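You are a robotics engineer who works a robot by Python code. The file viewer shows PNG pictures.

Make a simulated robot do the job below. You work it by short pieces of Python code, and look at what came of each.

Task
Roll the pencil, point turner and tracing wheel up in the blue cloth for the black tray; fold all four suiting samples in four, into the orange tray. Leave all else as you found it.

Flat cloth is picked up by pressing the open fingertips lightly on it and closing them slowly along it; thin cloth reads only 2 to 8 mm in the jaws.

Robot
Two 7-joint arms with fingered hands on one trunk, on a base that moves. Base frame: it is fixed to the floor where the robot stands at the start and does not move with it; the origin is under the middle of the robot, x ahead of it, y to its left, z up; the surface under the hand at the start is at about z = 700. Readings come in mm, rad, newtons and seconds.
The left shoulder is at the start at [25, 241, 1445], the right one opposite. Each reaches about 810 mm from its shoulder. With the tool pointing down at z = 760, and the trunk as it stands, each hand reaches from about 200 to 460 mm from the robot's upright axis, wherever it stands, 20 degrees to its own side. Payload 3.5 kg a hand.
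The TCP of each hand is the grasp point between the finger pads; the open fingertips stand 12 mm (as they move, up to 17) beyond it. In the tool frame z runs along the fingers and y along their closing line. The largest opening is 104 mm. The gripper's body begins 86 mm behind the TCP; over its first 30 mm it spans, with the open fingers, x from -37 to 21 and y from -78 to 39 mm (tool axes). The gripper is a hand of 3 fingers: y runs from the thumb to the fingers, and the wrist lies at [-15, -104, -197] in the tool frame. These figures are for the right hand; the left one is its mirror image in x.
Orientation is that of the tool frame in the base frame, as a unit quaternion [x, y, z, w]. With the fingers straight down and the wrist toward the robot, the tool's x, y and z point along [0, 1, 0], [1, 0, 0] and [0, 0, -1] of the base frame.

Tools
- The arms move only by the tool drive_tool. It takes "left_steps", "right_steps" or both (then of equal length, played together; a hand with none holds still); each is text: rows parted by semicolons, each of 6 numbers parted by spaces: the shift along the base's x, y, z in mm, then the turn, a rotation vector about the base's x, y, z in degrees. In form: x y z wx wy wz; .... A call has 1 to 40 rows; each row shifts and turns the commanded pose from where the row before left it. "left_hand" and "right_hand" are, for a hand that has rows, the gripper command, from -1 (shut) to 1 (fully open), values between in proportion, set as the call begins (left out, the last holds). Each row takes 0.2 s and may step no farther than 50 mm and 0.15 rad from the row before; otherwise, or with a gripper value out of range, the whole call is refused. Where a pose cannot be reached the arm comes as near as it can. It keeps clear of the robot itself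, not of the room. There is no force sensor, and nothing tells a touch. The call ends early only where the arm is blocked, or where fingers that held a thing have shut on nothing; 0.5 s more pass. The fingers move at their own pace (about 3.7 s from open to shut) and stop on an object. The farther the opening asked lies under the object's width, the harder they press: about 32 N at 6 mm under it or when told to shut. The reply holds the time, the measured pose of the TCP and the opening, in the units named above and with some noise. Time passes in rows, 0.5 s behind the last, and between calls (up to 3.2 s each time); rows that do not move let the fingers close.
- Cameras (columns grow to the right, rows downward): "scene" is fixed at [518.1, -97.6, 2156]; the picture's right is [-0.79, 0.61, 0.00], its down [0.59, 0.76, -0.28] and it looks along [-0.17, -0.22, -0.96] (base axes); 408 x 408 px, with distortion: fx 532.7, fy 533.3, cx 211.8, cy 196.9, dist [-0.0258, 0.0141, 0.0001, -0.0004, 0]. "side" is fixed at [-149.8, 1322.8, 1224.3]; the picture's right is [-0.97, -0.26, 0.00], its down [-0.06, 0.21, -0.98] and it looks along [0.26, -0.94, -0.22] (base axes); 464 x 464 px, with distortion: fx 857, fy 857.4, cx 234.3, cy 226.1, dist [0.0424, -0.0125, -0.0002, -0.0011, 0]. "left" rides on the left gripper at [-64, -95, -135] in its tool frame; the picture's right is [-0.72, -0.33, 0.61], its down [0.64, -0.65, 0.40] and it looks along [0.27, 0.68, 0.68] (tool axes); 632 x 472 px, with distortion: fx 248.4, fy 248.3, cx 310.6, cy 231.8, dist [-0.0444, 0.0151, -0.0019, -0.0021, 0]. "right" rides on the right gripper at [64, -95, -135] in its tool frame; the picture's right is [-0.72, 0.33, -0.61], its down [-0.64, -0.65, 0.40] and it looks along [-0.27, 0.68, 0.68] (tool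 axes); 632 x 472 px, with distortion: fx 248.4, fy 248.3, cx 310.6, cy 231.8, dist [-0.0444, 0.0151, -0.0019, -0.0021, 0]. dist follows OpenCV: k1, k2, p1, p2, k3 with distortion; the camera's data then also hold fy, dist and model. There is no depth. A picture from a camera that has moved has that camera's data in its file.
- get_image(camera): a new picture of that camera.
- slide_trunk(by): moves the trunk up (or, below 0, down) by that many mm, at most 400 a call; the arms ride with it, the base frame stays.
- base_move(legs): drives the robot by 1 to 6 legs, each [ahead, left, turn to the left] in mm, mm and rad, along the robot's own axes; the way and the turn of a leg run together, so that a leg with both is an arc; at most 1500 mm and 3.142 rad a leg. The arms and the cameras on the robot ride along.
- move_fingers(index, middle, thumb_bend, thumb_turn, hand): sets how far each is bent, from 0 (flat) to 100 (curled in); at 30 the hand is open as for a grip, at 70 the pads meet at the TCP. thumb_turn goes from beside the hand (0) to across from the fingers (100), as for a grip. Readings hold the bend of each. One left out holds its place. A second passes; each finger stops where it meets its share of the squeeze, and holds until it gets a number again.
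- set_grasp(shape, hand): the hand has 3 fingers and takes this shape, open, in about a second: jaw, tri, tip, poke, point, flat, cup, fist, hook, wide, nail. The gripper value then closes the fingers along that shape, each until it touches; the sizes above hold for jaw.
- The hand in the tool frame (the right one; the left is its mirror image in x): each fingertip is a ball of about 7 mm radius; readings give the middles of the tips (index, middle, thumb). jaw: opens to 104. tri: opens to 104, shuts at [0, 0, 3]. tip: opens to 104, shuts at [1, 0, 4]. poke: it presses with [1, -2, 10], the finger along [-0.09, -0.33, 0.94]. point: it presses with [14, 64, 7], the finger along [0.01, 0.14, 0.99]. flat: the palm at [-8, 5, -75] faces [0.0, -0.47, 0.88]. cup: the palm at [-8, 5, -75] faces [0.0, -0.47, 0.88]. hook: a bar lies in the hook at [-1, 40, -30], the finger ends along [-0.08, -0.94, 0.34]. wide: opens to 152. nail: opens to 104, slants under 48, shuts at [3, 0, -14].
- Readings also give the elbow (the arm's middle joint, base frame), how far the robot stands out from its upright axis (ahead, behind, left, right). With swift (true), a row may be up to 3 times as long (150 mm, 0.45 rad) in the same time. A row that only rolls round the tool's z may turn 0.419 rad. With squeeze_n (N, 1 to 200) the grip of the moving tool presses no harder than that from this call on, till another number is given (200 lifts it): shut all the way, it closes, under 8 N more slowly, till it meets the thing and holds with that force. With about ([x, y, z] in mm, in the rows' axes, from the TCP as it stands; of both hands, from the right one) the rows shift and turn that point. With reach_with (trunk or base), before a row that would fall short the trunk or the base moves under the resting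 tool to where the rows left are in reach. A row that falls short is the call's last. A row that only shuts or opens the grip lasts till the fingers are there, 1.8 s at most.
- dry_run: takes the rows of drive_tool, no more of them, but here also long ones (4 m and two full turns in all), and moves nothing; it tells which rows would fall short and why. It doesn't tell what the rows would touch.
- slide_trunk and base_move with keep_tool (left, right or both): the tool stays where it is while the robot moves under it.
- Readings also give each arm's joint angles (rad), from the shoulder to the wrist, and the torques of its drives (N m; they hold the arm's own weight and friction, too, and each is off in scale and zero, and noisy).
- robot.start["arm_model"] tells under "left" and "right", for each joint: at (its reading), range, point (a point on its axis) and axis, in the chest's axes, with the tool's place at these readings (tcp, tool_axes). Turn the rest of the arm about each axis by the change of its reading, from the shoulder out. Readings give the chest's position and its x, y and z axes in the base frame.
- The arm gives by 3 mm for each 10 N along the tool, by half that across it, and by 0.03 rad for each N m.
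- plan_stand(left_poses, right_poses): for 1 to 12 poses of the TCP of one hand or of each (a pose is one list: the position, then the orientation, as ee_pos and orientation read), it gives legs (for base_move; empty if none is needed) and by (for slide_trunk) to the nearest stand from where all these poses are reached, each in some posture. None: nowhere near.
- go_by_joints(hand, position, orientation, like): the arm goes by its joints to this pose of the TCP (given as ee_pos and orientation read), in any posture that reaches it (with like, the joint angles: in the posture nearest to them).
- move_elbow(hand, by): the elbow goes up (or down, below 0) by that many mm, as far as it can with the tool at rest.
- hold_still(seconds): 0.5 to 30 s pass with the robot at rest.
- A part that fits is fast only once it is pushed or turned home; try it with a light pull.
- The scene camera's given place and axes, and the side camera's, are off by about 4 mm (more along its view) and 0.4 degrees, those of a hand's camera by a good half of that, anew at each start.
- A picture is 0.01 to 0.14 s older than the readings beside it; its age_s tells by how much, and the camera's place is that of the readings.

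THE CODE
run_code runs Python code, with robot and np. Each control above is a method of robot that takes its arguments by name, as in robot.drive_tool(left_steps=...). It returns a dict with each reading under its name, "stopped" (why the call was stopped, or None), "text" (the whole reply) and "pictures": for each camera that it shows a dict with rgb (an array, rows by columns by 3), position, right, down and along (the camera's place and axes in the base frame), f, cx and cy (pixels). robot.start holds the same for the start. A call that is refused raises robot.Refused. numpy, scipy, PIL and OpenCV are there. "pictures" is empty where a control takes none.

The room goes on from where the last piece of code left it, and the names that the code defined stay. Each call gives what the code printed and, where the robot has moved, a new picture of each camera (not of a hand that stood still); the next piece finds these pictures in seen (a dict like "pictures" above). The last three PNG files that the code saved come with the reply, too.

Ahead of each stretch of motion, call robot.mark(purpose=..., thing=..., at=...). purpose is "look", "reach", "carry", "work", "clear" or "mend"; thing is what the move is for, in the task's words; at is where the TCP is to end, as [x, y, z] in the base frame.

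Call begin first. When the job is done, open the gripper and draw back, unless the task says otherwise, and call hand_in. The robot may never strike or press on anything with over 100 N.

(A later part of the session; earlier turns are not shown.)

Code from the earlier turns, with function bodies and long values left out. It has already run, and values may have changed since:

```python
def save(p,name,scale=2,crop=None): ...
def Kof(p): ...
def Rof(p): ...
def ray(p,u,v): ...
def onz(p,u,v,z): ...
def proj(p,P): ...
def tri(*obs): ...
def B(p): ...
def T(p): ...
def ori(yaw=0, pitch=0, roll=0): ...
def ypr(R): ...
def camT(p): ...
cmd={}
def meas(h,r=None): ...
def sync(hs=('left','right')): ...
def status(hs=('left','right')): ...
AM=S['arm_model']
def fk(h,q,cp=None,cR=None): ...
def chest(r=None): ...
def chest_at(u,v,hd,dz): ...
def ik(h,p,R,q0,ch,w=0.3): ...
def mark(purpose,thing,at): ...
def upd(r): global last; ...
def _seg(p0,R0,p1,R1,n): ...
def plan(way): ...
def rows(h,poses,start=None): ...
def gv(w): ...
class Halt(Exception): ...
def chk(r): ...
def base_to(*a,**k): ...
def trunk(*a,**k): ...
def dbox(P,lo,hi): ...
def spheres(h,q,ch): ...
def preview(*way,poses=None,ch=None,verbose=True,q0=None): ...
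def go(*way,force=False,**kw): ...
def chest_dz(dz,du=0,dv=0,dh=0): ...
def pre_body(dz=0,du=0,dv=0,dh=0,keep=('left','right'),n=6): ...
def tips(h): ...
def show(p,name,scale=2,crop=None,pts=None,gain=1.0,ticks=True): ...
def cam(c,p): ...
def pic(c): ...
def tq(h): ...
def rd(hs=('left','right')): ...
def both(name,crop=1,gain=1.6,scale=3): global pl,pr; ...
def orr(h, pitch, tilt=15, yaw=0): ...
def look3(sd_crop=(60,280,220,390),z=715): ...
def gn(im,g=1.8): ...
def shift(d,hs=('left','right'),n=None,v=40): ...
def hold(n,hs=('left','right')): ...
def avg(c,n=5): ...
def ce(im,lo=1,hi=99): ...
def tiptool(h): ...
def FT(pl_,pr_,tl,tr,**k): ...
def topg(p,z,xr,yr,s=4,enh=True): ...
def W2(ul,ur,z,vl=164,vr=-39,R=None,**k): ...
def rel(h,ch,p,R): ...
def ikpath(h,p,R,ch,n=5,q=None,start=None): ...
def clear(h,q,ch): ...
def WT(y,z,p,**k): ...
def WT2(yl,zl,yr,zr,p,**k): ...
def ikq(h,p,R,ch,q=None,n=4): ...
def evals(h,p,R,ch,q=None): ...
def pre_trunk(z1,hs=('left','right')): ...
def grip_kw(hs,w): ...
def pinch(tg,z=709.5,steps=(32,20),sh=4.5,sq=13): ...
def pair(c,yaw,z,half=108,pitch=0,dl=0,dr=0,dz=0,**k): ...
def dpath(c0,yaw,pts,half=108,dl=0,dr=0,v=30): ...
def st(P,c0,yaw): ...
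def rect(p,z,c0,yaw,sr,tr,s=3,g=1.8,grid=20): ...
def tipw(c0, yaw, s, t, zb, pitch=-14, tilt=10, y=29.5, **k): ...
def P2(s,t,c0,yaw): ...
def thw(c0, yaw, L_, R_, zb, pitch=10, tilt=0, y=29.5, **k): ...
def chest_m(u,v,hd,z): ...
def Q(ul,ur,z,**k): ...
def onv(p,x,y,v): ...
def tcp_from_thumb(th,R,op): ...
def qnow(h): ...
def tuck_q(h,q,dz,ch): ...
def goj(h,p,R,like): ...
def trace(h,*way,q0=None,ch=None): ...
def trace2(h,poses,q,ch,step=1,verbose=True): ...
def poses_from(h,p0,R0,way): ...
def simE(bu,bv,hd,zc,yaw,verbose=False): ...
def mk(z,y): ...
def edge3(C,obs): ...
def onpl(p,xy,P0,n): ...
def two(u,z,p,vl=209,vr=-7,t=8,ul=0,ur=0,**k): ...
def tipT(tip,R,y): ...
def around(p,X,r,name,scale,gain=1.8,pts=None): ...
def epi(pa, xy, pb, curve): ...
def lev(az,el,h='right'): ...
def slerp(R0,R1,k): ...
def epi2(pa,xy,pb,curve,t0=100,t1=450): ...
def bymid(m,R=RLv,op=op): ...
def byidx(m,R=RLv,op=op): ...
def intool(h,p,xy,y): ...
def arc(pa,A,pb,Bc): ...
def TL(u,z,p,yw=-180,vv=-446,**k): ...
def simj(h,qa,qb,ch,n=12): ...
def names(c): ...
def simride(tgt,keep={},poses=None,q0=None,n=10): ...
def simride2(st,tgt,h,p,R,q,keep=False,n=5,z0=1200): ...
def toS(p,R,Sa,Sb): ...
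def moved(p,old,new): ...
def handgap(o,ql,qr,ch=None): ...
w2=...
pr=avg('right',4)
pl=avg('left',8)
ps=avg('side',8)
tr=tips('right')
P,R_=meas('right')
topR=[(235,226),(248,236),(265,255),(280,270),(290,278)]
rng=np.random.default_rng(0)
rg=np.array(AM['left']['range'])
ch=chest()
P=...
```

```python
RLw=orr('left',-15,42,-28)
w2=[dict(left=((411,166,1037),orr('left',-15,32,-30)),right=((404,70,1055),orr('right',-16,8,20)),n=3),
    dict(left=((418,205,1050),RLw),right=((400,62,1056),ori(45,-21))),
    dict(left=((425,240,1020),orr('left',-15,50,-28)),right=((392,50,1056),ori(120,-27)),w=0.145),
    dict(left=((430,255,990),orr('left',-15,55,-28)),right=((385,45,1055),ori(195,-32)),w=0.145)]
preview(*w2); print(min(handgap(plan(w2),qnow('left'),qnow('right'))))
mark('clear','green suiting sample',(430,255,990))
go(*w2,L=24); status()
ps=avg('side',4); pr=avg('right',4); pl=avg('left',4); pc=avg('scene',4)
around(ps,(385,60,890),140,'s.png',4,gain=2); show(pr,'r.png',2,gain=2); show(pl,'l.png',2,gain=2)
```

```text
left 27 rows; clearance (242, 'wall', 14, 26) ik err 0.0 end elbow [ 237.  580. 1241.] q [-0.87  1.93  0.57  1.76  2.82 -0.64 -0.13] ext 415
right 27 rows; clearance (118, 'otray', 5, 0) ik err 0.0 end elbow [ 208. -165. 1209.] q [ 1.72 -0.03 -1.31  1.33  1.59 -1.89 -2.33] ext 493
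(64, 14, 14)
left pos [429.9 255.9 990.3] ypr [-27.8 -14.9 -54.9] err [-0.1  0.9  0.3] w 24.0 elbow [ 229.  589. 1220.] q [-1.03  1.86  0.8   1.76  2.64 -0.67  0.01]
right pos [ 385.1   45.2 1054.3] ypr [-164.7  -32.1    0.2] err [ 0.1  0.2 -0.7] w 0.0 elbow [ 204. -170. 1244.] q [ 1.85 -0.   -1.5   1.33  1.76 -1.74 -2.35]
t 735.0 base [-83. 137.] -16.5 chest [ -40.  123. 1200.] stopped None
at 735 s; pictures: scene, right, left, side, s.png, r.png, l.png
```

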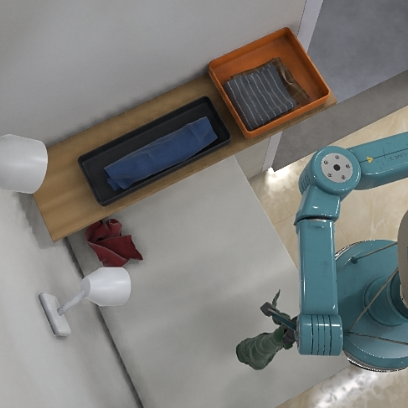

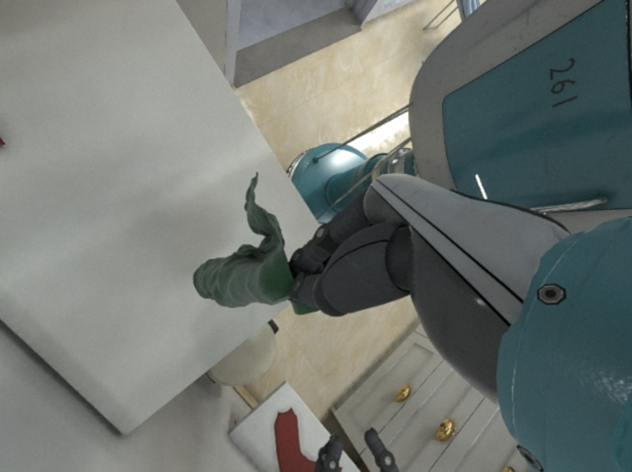

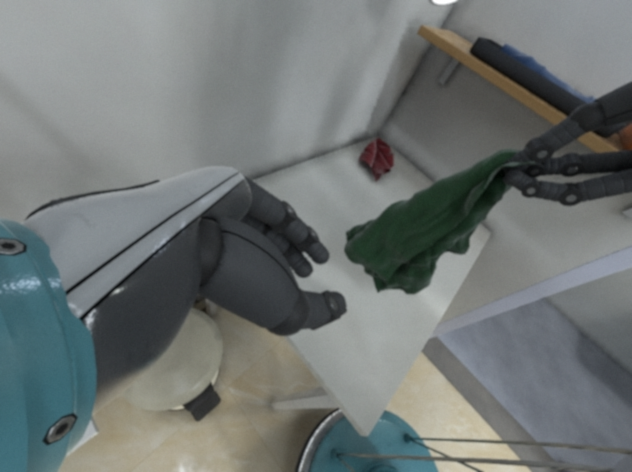

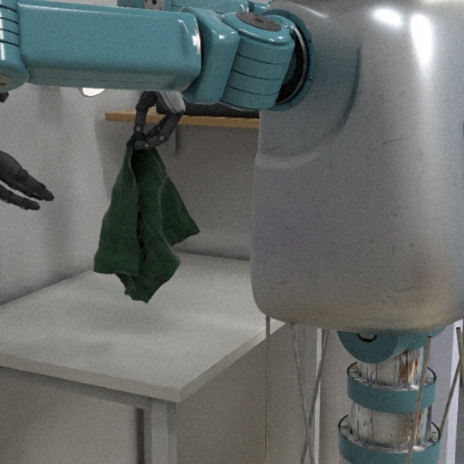

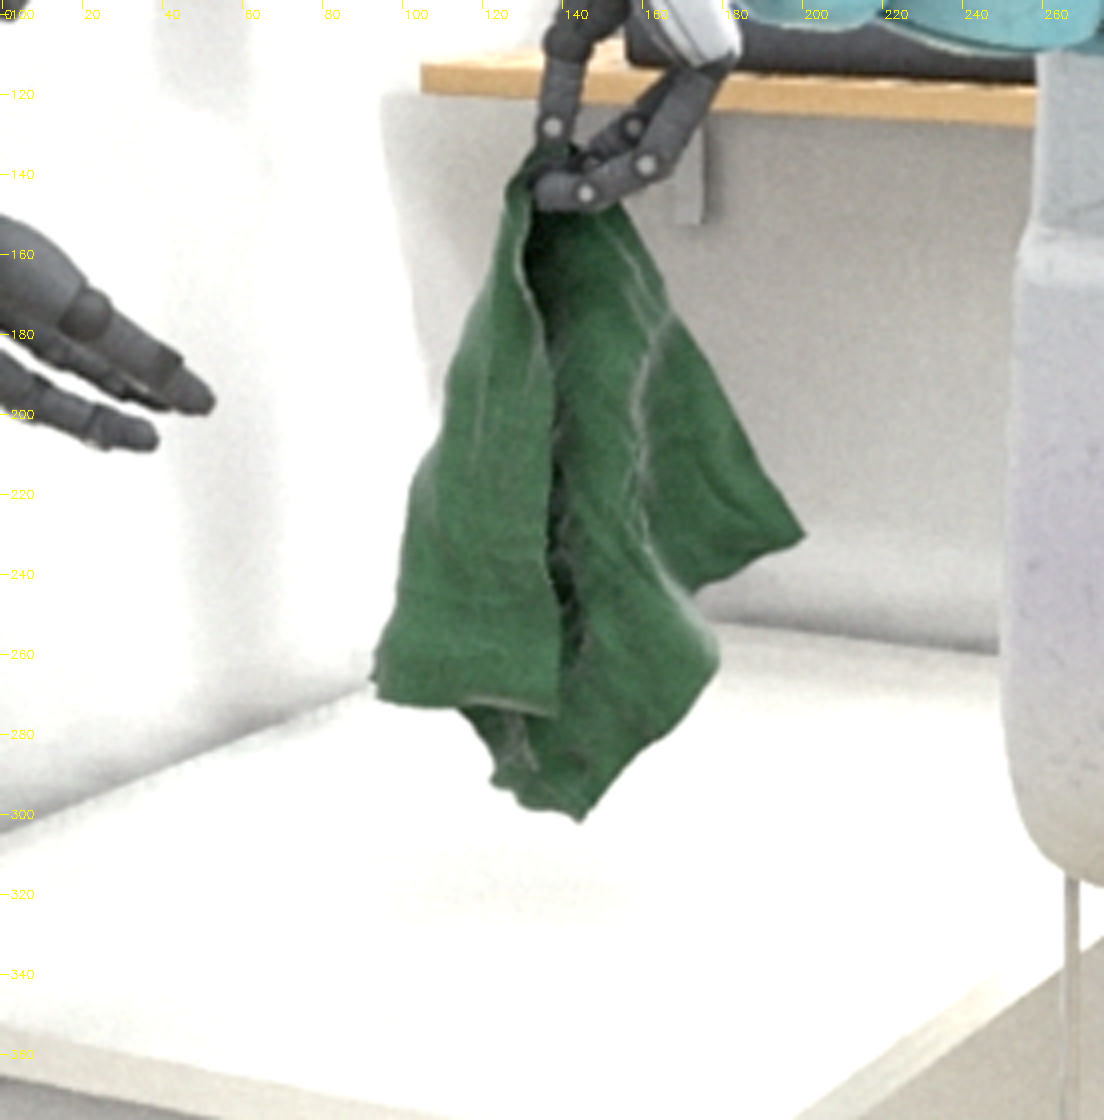

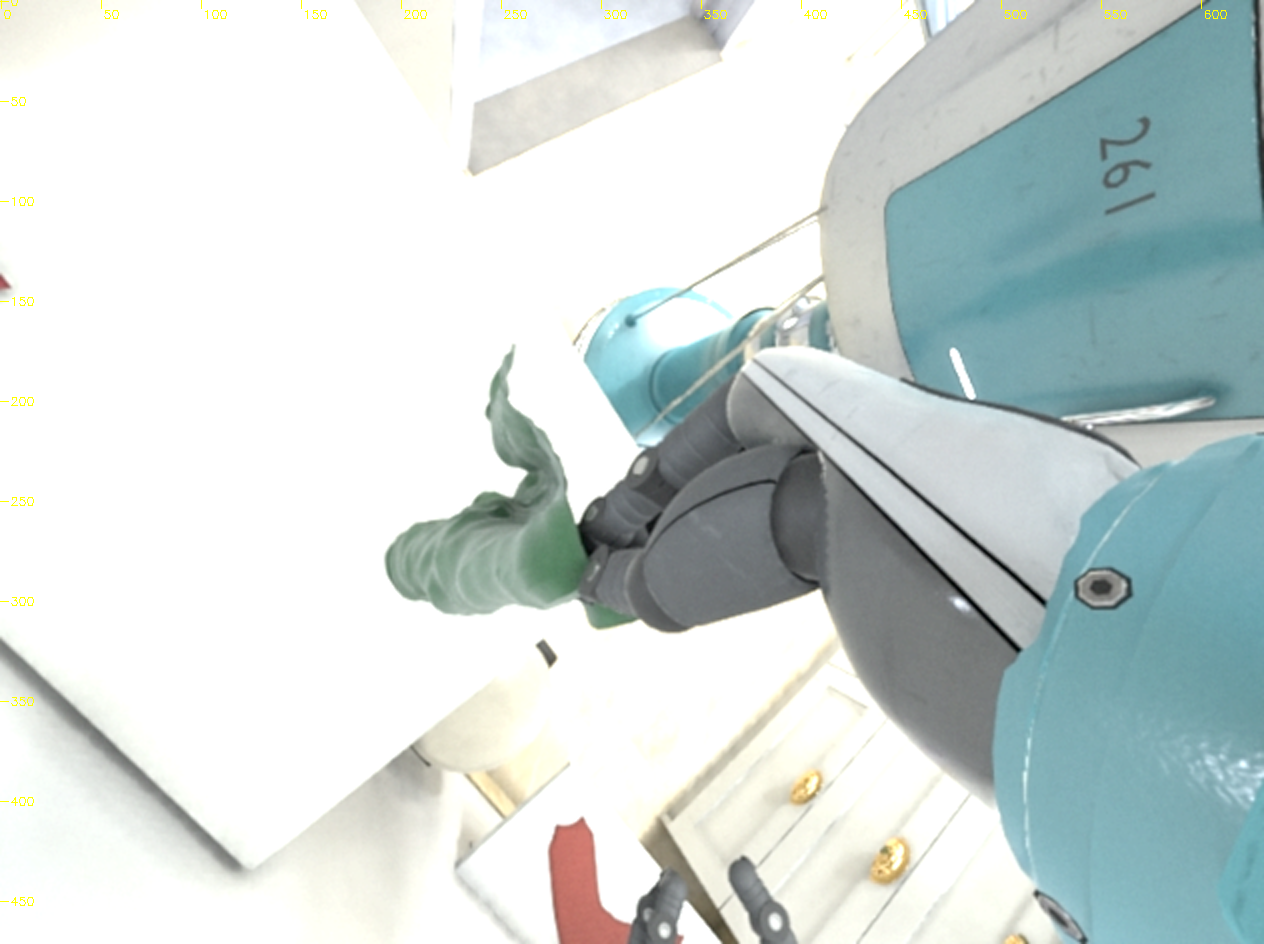

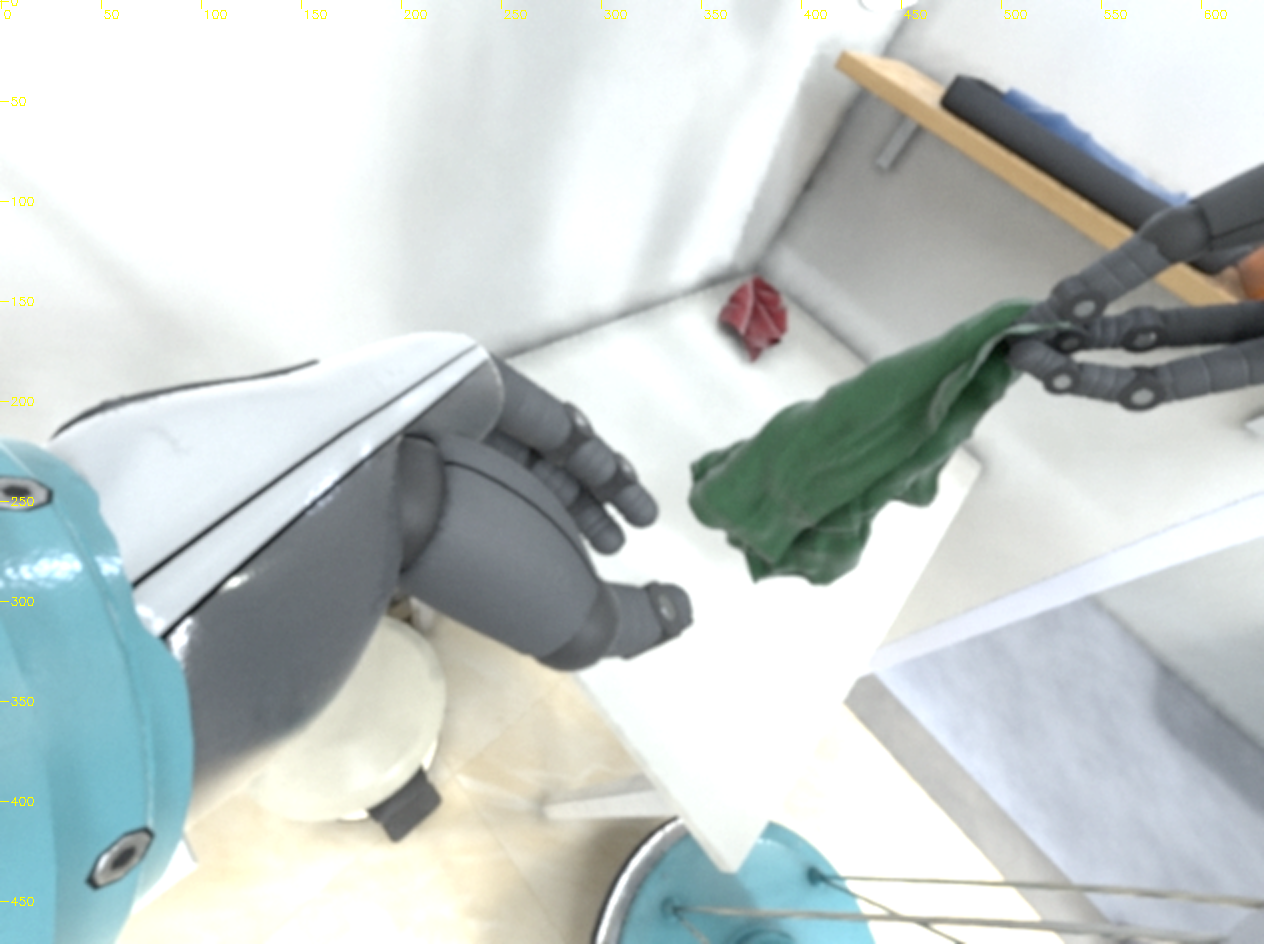

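```python
print(tri((ps,200.7,230.3),(pr,256.5,172)),tri((ps,200.7,230.3),(pr,256.5,172),(pc,279,291)))
show(pr,'r.png',8,(180,160,320,320),gain=2.4); around(pc,(350,0,900),45,'c.png',12,gain=2); show(pl,'l.png',6,(330,130,540,310),gain=2.4)
Bc=tri((ps,200.7,230.3),(pr,256.5,172))[0]; print(proj(pl,Bc),proj(pc,Bc))
```

```text
(array([322.9, -48.6, 886.2]), [4.3, 4.3]) (array([323.2, -49.6, 886. ]), [4.2, 4.6, 1.0])
[[462.52909971 253.77932697]] [[279.61223493 291.62920744]]
at 735 s; pictures: r.png, c.png, l.png
```

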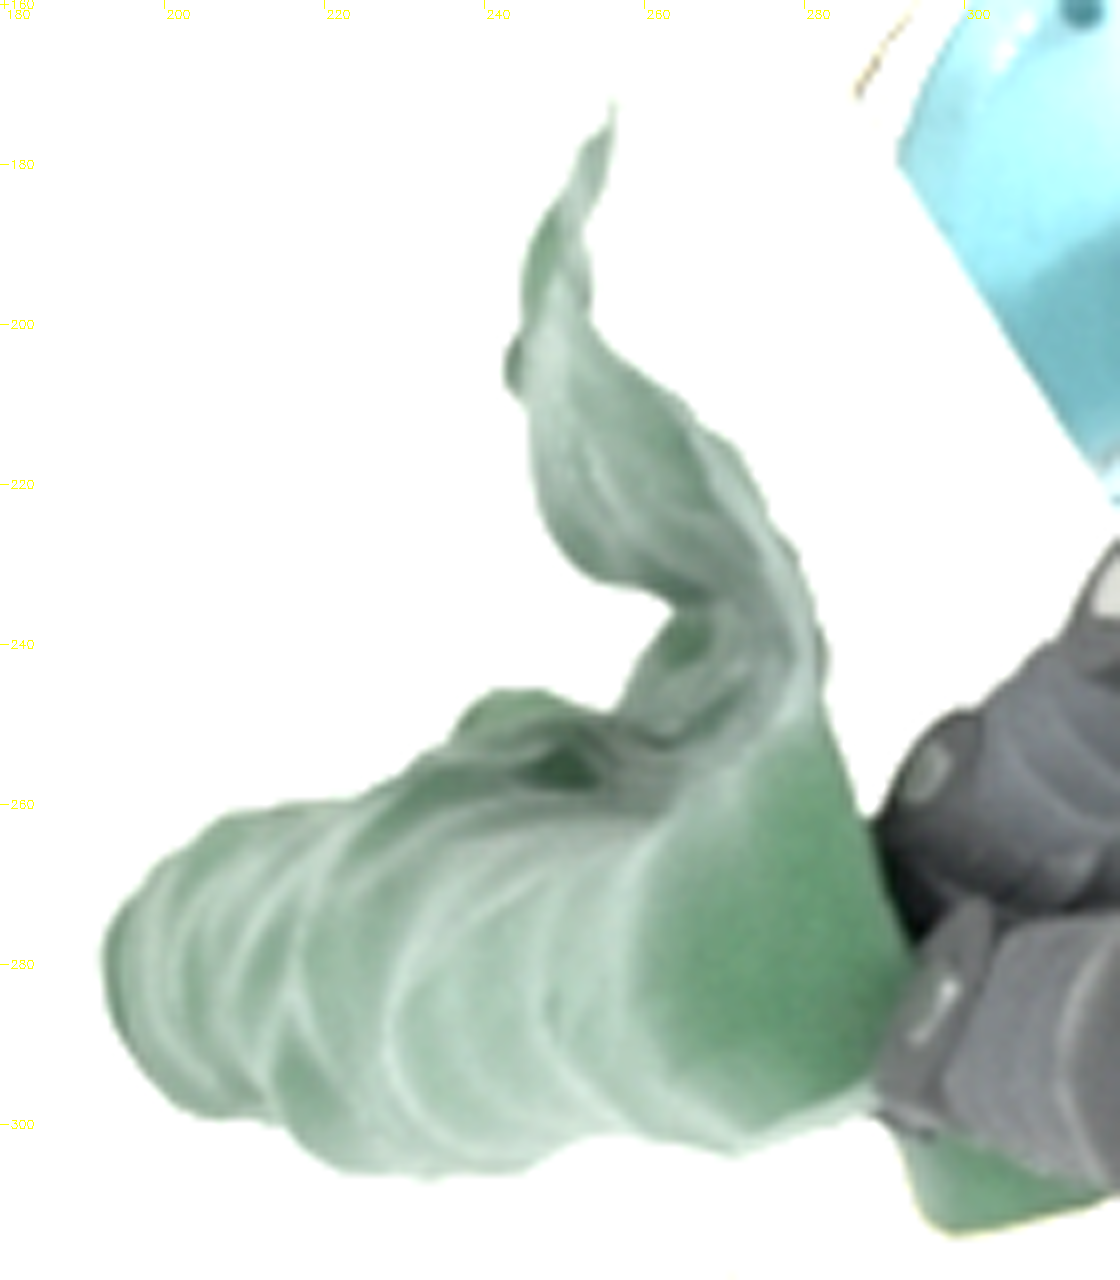

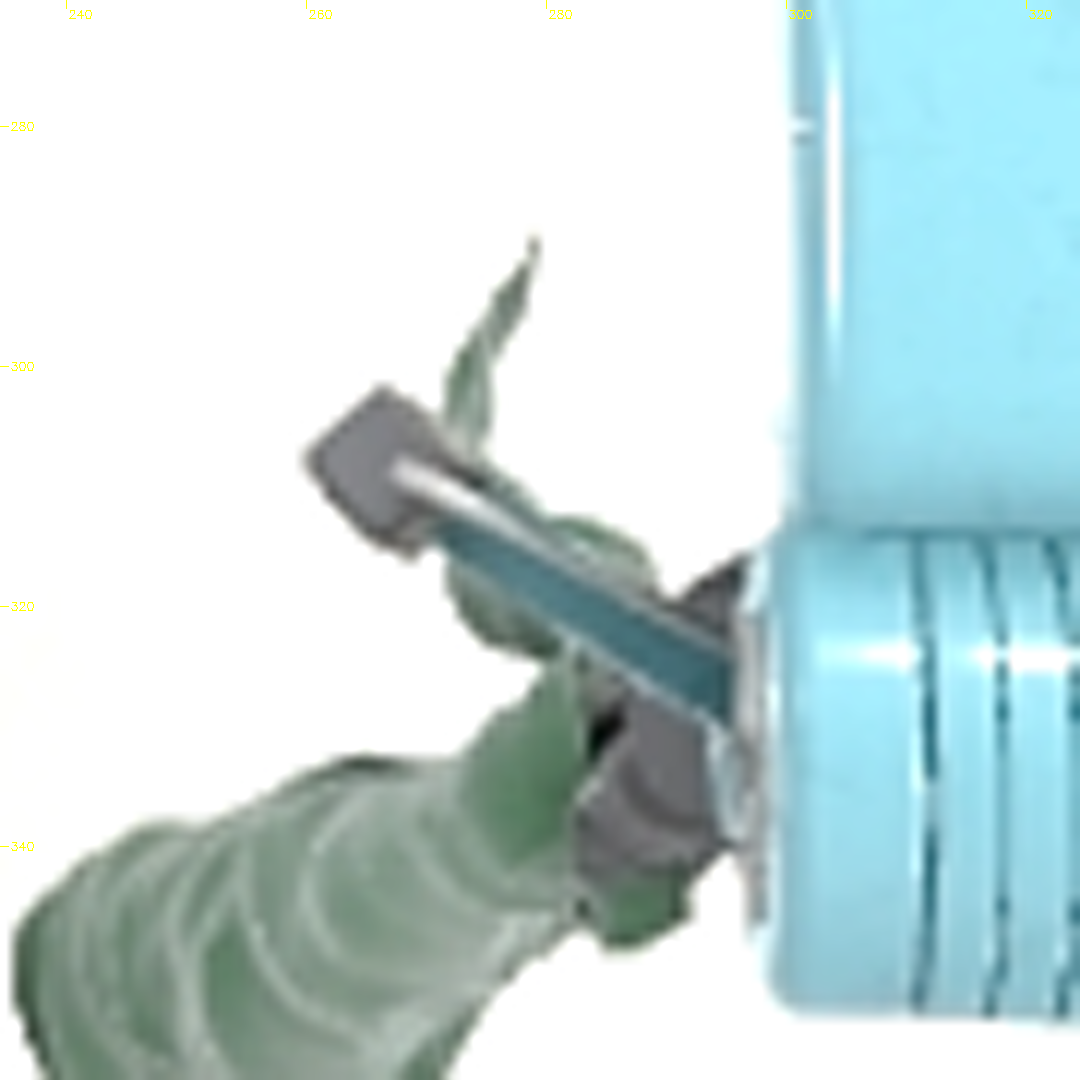

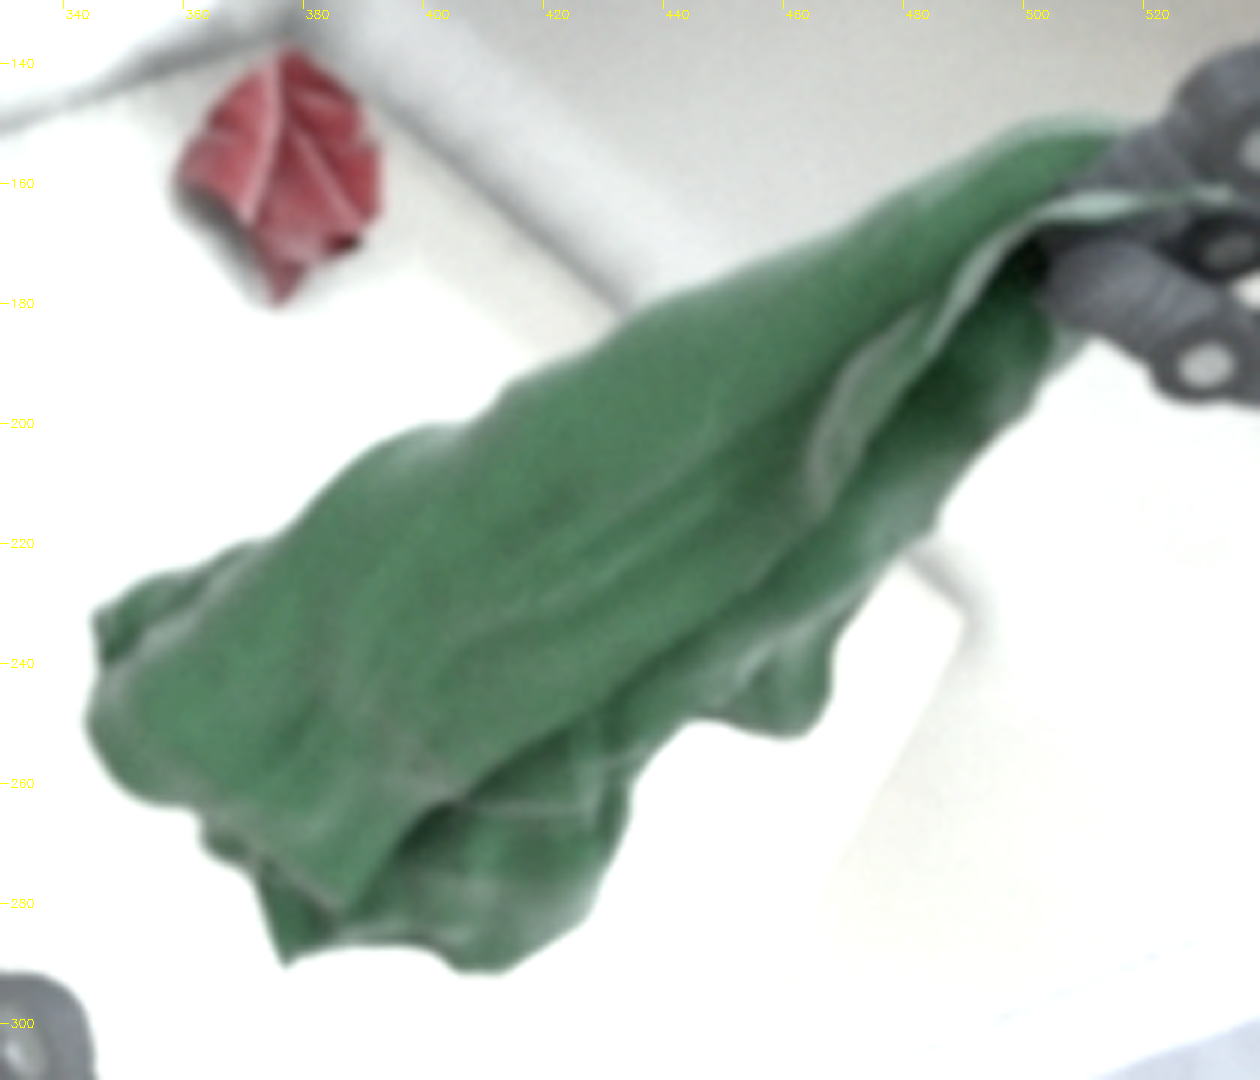

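```python
ps0=ps;pr0=pr;pc0=pc;RR0=cmd['right']
w3=[dict(right=((392,35,1055),ori(116,-32)),w=0.14),dict(right=((400,22,1055),ori(38,-32)),w=0.14)]
preview(*w3)
PL=np.array([448,198,925.]);RLp=lev(-117,-28,'left')
qb,e,pts=ik('left',PL,RLp,[0.23,0.57,-0.02,1.6,1.73,-1.12,0.04],chest()); print(qb.round(2),e)
simj('left',qnow('left'),qb,chest())
```

```text
right 20 rows; clearance (169, 'otray', 5, 0) ik err 0.0 end elbow [ 199. -149. 1282.] q [ 2.01 -0.07 -1.82  1.01  1.97 -1.43  0.08] ext 535
[ 0.34  0.62 -0.05  1.64  1.64 -1.13  0.18] 1.1125308971633485e-05
0.0 [430. 256. 990.] wrist [ 443.  441. 1115.] elbow [ 230.  589. 1220.] (242, 'wall', 14)
0.08 [440. 297. 995.] wrist [ 436.  479. 1124.] elbow [ 204.  607. 1215.] (238, 'wall', 14)
0.17 [445. 332. 995.] wrist [ 426.  513. 1126.] elbow [ 179.  620. 1204.] (239, 'wall', 14)
0.25 [445. 361. 991.] wrist [ 414.  540. 1121.] elbow [ 157.  630. 1186.] (242, 'wall', 14)
0.33 [443. 381. 983.] wrist [ 403.  560. 1111.] elbow [ 138.  635. 1163.] (248, 'wall', 14)
0.42 [441. 391. 971.] wrist [ 394.  572. 1095.] elbow [ 124.  634. 1136.] (253, 'wall', 14)
0.5 [438. 392. 956.] wrist [ 388.  574. 1075.] elbow [ 115.  629. 1106.] (256, 'wall', 14)
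0.58 [437. 381. 941.] wrist [ 386.  568. 1054.] elbow [ 112.  618. 1076.] (258, 'wall', 14)
0.67 [438. 361. 928.] wrist [ 390.  552. 1034.] elbow [ 114.  601. 1046.] (256, 'wall', 14)
0.75 [440. 331. 918.] wrist [ 397.  527. 1017.] elbow [ 122.  580. 1018.] (252, 'wall', 14)
0.83 [443. 293. 914.] wrist [ 409.  494. 1005.] elbow [136. 554. 994.] (246, 'wall', 14)
0.92 [446. 248. 916.] wrist [ 423.  454. 1000.] elbow [153. 524. 975.] (239, 'wall', 14)
1.0 [448. 198. 925.] wrist [ 437.  407. 1004.] elbow [174. 491. 962.] (234, 'wall', 14)
at 735 s; pictures: none, as the robot has not moved
```

```python
mark('work','green suiting sample',(400,22,1055))
go(*w3); status()
ps=avg('side',4); pr=avg('right',4); pl=avg('left',4); pc=avg('scene',4)
around(ps,(400,60,890),140,'s.png',4,gain=2); show(pr,'r.png',2,gain=1.5); show(pl,'l.png',5,(310,130,540,330),gain=2.4)
```

```text
left pos [429.9 255.6 990.5] ypr [-27.8 -14.9 -54.8] err [-0.1  0.6  0.5] w 24.0 elbow [ 229.  589. 1220.] q [-1.03  1.86  0.8   1.76  2.64 -0.67  0.02]
right pos [ 400.8   21.9 1054. ] ypr [ 37.9 -31.9   0.2] err [ 0.8 -0.1 -1. ] w 0.0 elbow [ 204. -155. 1254.] q [ 1.9  -0.06 -1.61  1.01  1.75 -1.54  0.11]
t 740.0 base [-83. 137.] -16.5 chest [ -40.  123. 1200.] stopped None
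at 740 s; pictures: scene, right, side, s.png, r.png, l.png
```

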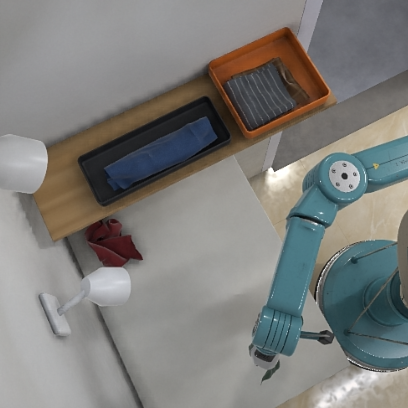

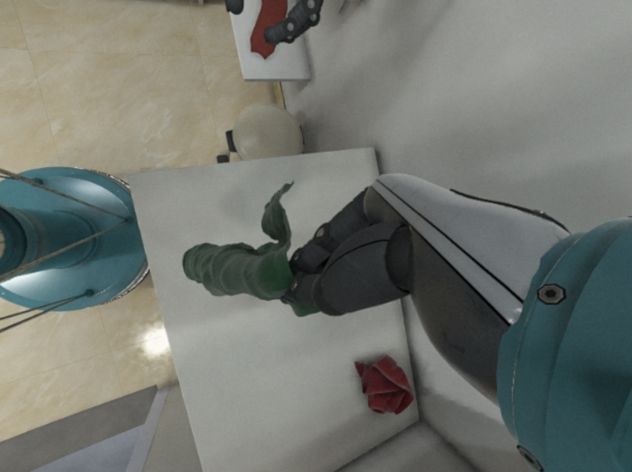

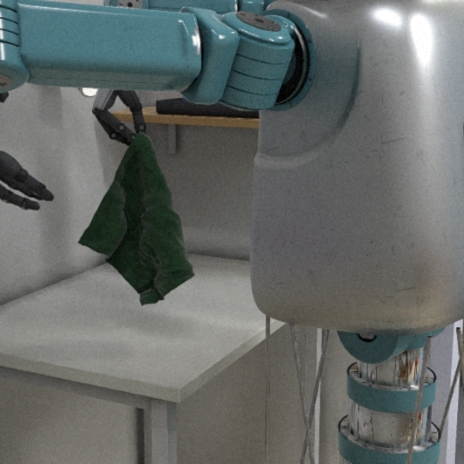

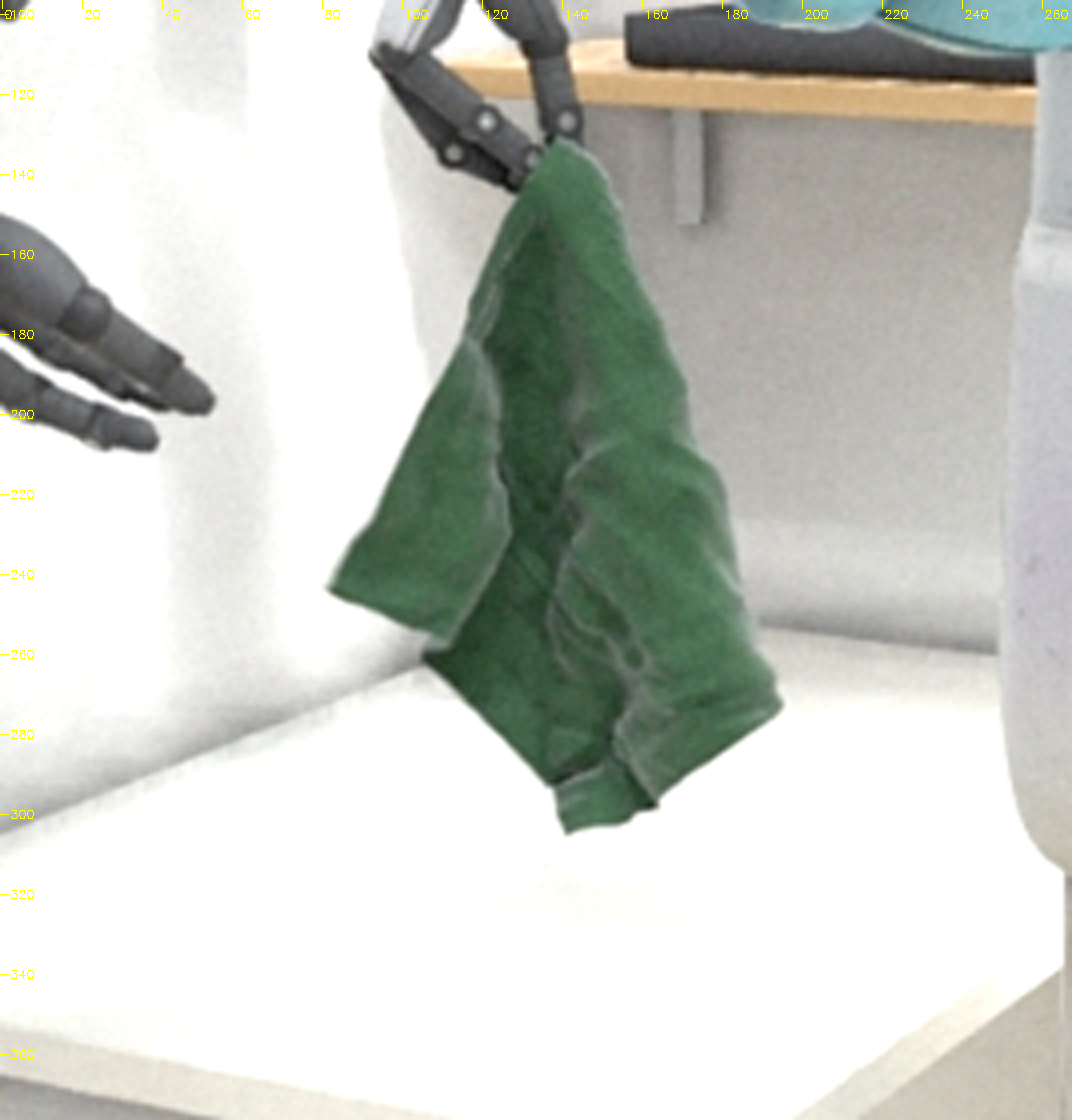

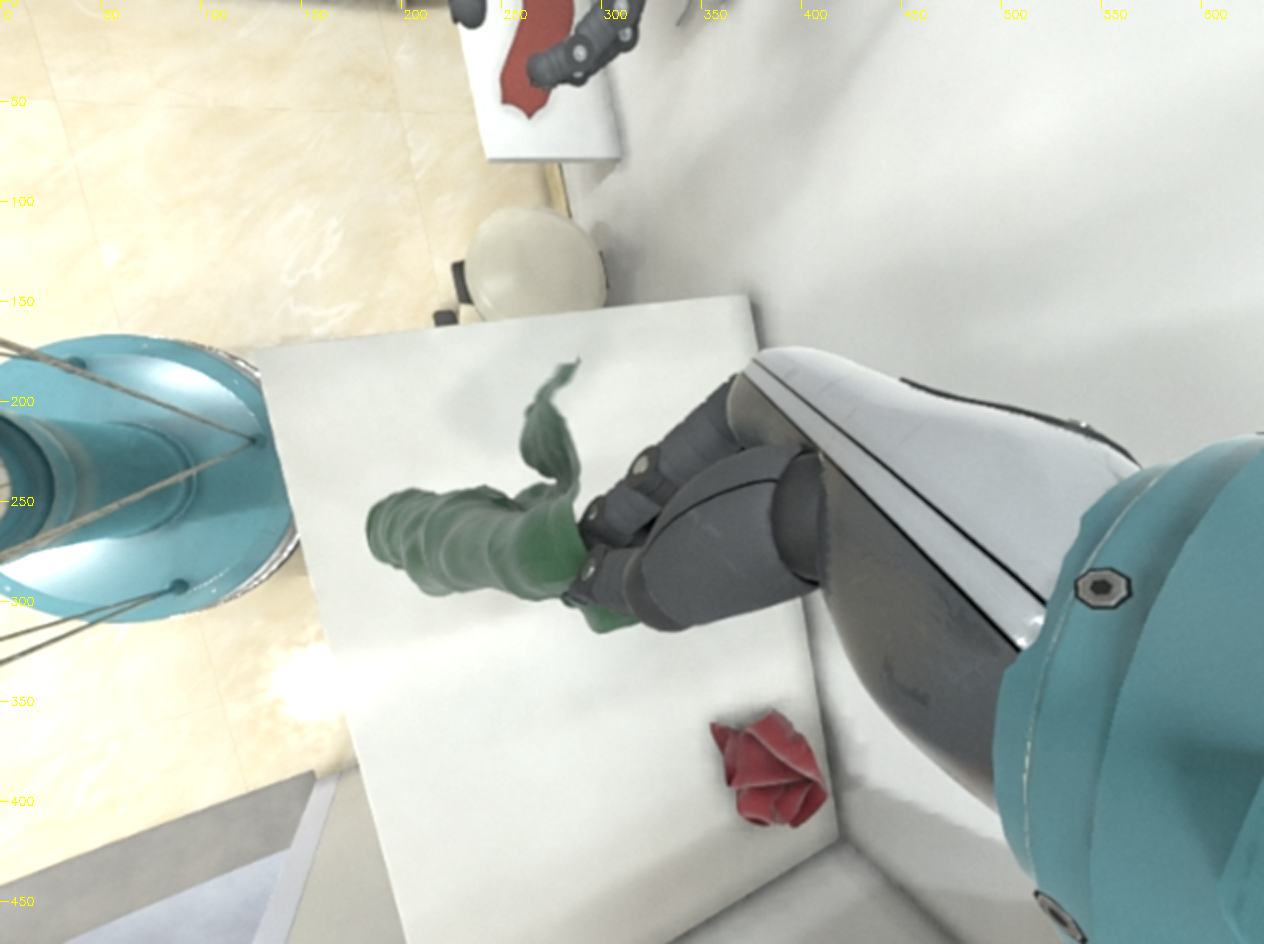

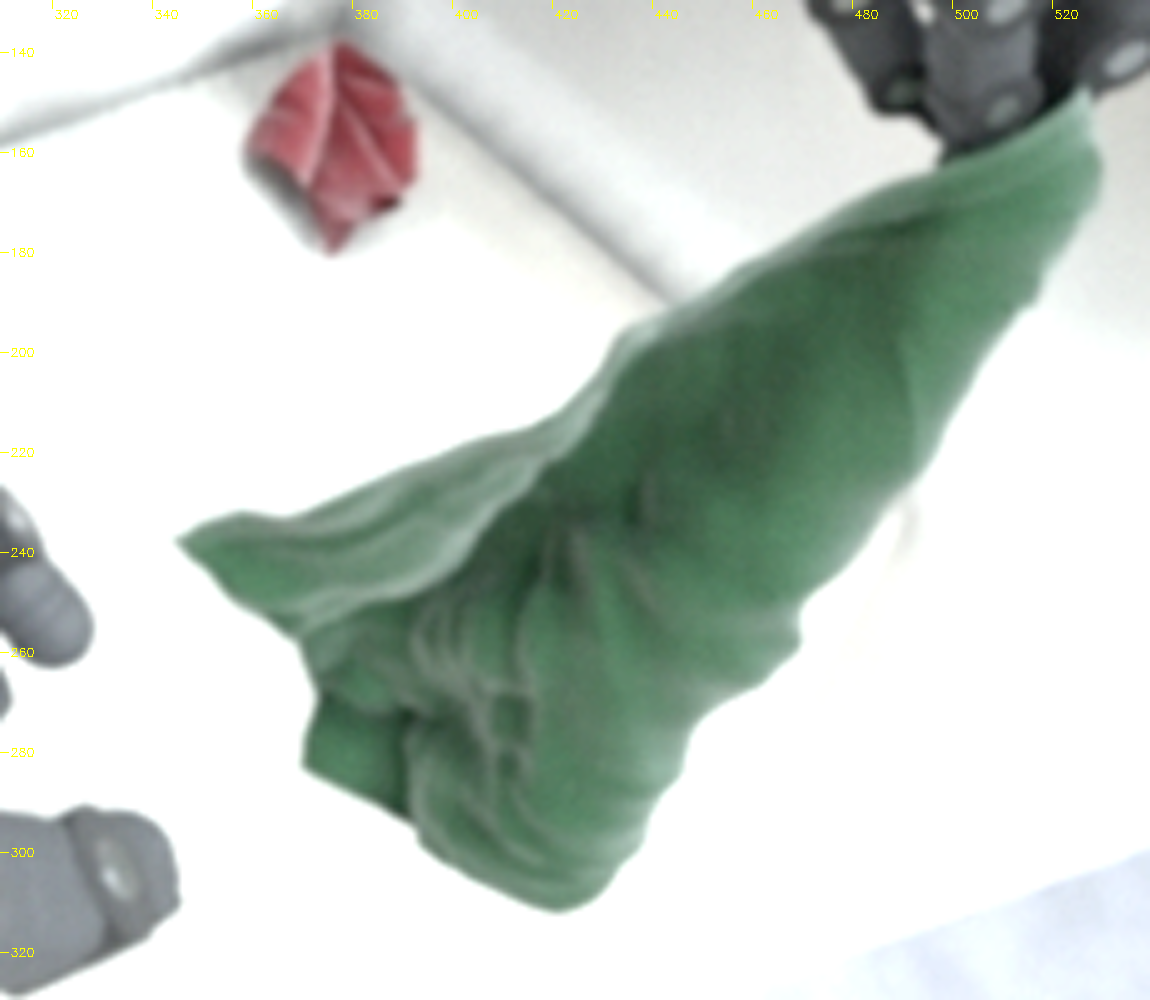

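```python
print('shelf corner',tri((pr0,287,382),(pr,243,79)),tri((pr0,230,435),(pr,310,79)))
print(tri((ps,81,244),(pr,289,179),(pl,345,237.5)))
ps=avg('side',4); pr=avg('right',4); pl=avg('left',4); pc=avg('scene',4)
show(ps,'s.png',8,(60,150,160,280),gain=2); show(pr,'r.png',8,(220,160,320,280),gain=2); show(pl,'l.png',8,(330,190,450,290),gain=2.4)
```

```text
shelf corner (array([500.7, 425.4, 583.4]), [3.4, 3.4]) (array([671.5, 408.9, 610.6]), [3.1, 3.1])
(array([462.9, 114.5, 883.8]), [2.1, 2.4, 0.4])
at 744 s; pictures: s.png, r.png, l.png
```

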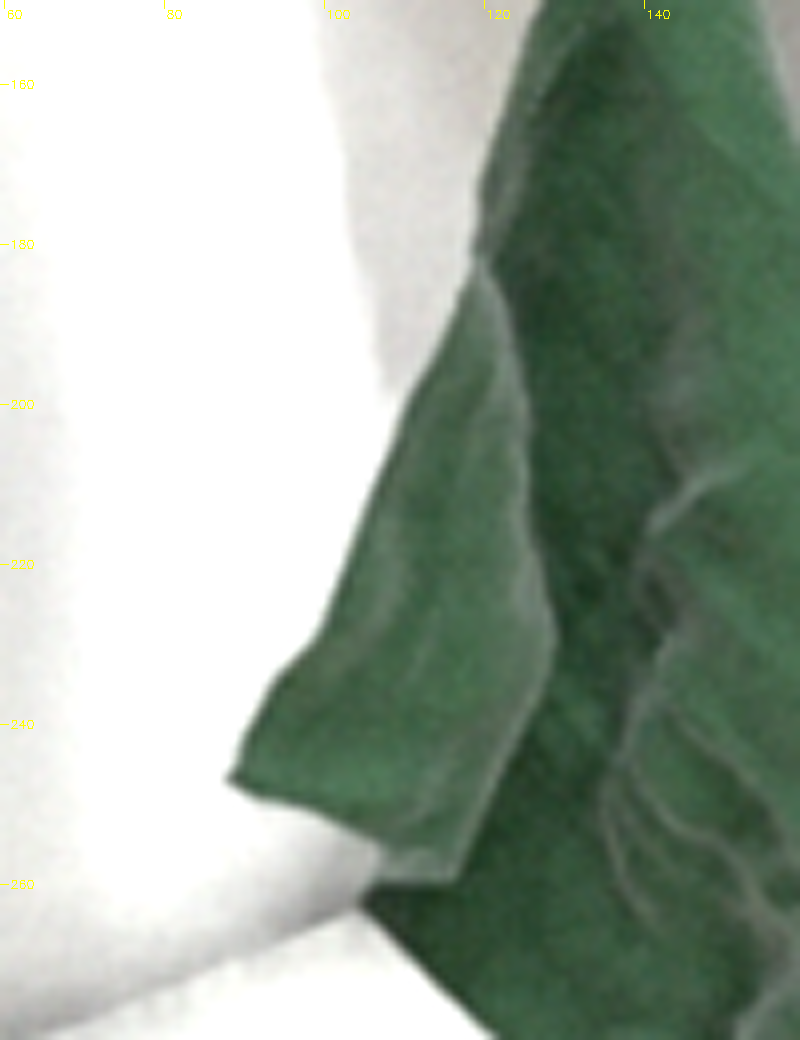

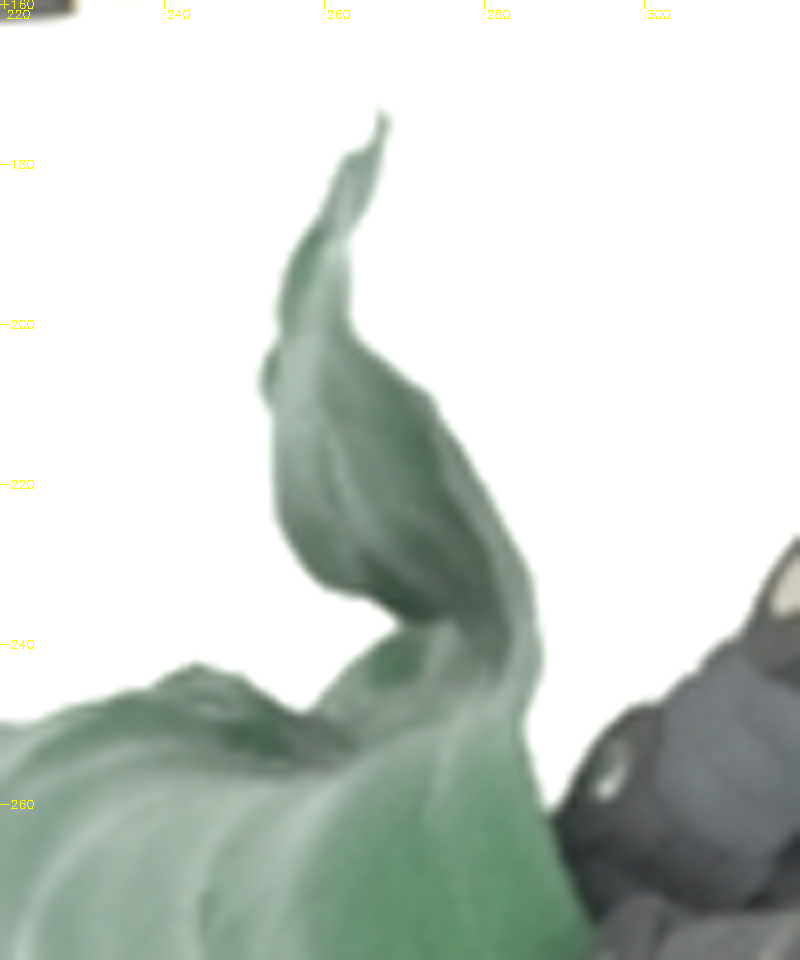

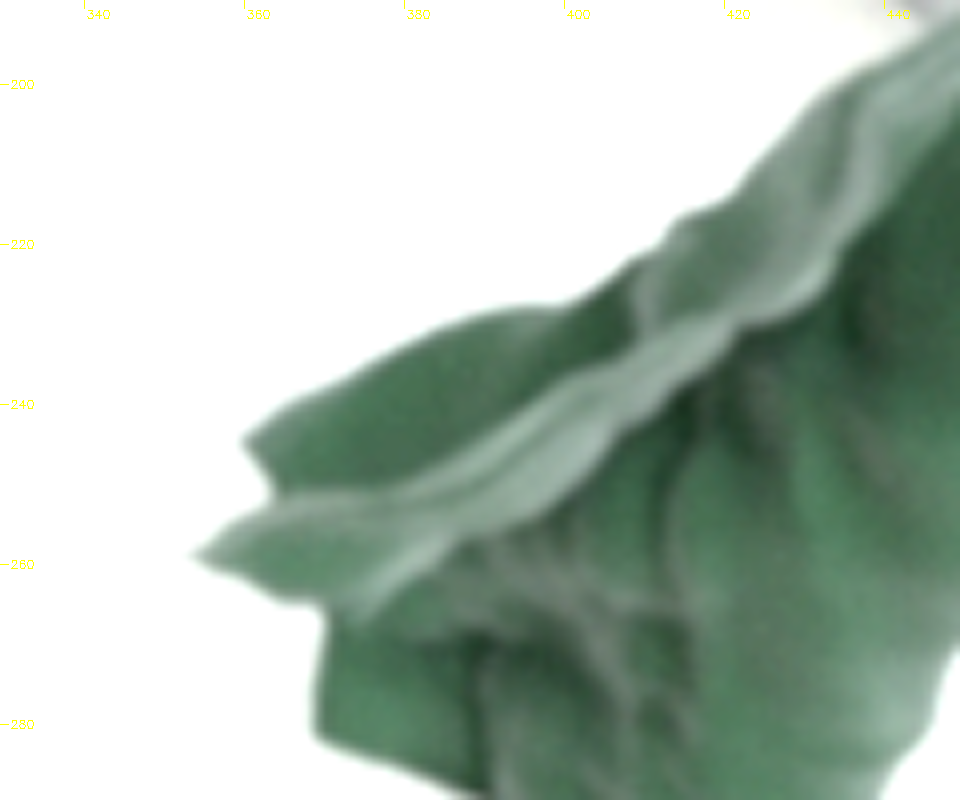

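```python
def fakecam(P,R,h='right',base=None):
    p0=base or pr; P0,R0=meas(h); q=dict(p0); Z=R*R0.inv()
    q['position']=P+Z.apply(np.array(p0['position'])-P0)
    for k in ('right','down','along'): q[k]=Z.apply(np.array(p0[k]))
    return q
fa=fakecam(np.array([389.5,67.1,1001]),lev(98,-50)); fb=fakecam(np.array([404.5,72.3,1054.3]),orr('right',-15,10,15))
print('lower',tri((fa,205,302),(fb,162,181),(pr,243,79)))
print('upper',tri((fa,165,222),(fb,142,99)))
for u_ in (480,500,520): 
    o,d=ray(fa,165,222); print((o+d*(u_-o[0])/d[0]).round())
Bc=tri((ps,88,246.7),(pr,267.3,173.3),(pl,353.5,259)); print(Bc)
topL=[(353.5,259),(358,254),(368,251.5),(380,250),(390,243),(402,236),(410,232)]
for xy in [(92,238),(99,229),(104,215),(110,200)]: print('top',xy,epi2(ps,xy,pl,topL,1150,1500))
sideL=[(353.5,259),(360,262),(369,265),(373,267)]
for xy in [(97,250),(107,255),(116,259)]: print('side',xy,epi2(ps,xy,pl,sideL,1150,1500))
```

```text
lower (array([550.9, 557.4, 323.5]), [3.3, 6.6, 9.9])
upper (array([523.9, 489.2, 767.5]), [1.2, 1.2])
[480. 393. 844.]
[500. 436. 810.]
[520. 478. 776.]
(array([434.7, 129.1, 884. ]), [1.3, 1.9, 2.6])
top (92, 238) (array([429.9, 125.4, 899.2]), 0.1, array([362.4, 252.9]))
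top (99, 229) (array([419.7, 119.1, 914.3]), 0.1, array([376.6, 250.4]))
top (104, 215) (array([414.2, 111.3, 937. ]), 0.2, array([393.1, 241.2]))
top (110, 200) (array([407.2, 102.6, 961.4]), 3.3, array([410., 232.]))
side (97, 250) (array([423.9, 120.9, 878.4]), 0.1, array([360., 262.]))
side (107, 255) (array([415.4, 104.7, 867. ]), 0.1, array([366.9, 264.3]))
side (116, 259) (array([406.8,  91.1, 857.8]), 0.2, array([373., 267.]))
at 744 s; pictures: none, as the robot has not moved
```

```python
RLp=lev(-124,-29,'left'); PB=np.array([416.8,108.4,889.2]); PL=PB-RLp.apply([0,0,68])
qb,e,pts=ik('left',PL,RLp,[0.3,0.5,-0.02,1.5,1.6,-1.15,0.1],chest()); print(PL,qb.round(2),e)
simj('left',qnow('left'),qb,chest(),n=8)
mark('reach','second corner of the green suiting sample',PB)
goj('left',PL,RLp,qb); status()
pl=avg('left',4); ps=avg('side',4); pr=avg('right',4)
show(pl,'l.png',5,(250,150,480,360),gain=2.4,pts=np.array([[434.7,129.1,884],PB])); show(pr,'r.png',6,(200,110,360,280),gain=2,pts=np.array([[434.7,129.1,884],PB])); around(ps,PB,70,'s.png',6)
```

```text
[450.05751708 157.70629673 922.16705418] [ 0.48  0.51 -0.11  1.53  1.57 -1.25  0.13] 2.7396098390850087e-05
0.0 [430. 255. 991.] wrist [ 443.  441. 1115.] elbow [ 230.  589. 1220.] (243, 'wall', 14)
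0.12 [446. 322. 997.] wrist [ 431.  503. 1128.] elbow [ 188.  616. 1209.] (236, 'wall', 14)
0.25 [448. 374. 991.] wrist [ 414.  552. 1121.] elbow [ 152.  631. 1180.] (241, 'wall', 14)
0.38 [444. 401. 972.] wrist [ 397.  580. 1098.] elbow [ 126.  634. 1139.] (249, 'wall', 14)
0.5 [440. 401. 946.] wrist [ 390.  585. 1063.] elbow [ 114.  623. 1090.] (254, 'wall', 14)
0.62 [440. 372. 920.] wrist [ 395.  563. 1027.] elbow [ 117.  597. 1041.] (252, 'wall', 14)
0.75 [445. 318. 903.] wrist [412. 517. 999.] elbow [135. 559. 999.] (243, 'wall', 14)
0.88 [450. 243. 903.] wrist [438. 449. 989.] elbow [165. 509. 970.] (232, 'wall', 14)
1.0 [450. 158. 922.] wrist [ 464.  365. 1005.] elbow [202. 451. 958.] (225, 'wall', 14)
left pos [449.6 157.8 922.3] ypr [-33.9  -0.2 -61.1] err [0. 0. 0.] w 24.0 elbow [202. 452. 958.] q [ 0.48  0.51 -0.11  1.53  1.57 -1.24  0.13]
right pos [ 400.6   22.5 1053.7] ypr [ 38.2 -31.9   0.1] err [ 0.6  0.5 -1.3] w 0.0 elbow [ 204. -154. 1255.] q [ 1.9  -0.06 -1.62  1.01  1.76 -1.54  0.11]
t 747.0 base [-83. 137.] -16.5 chest [ -40.  123. 1200.] stopped None
at 747 s; pictures: scene, left, side, l.png, r.png, s.png
```

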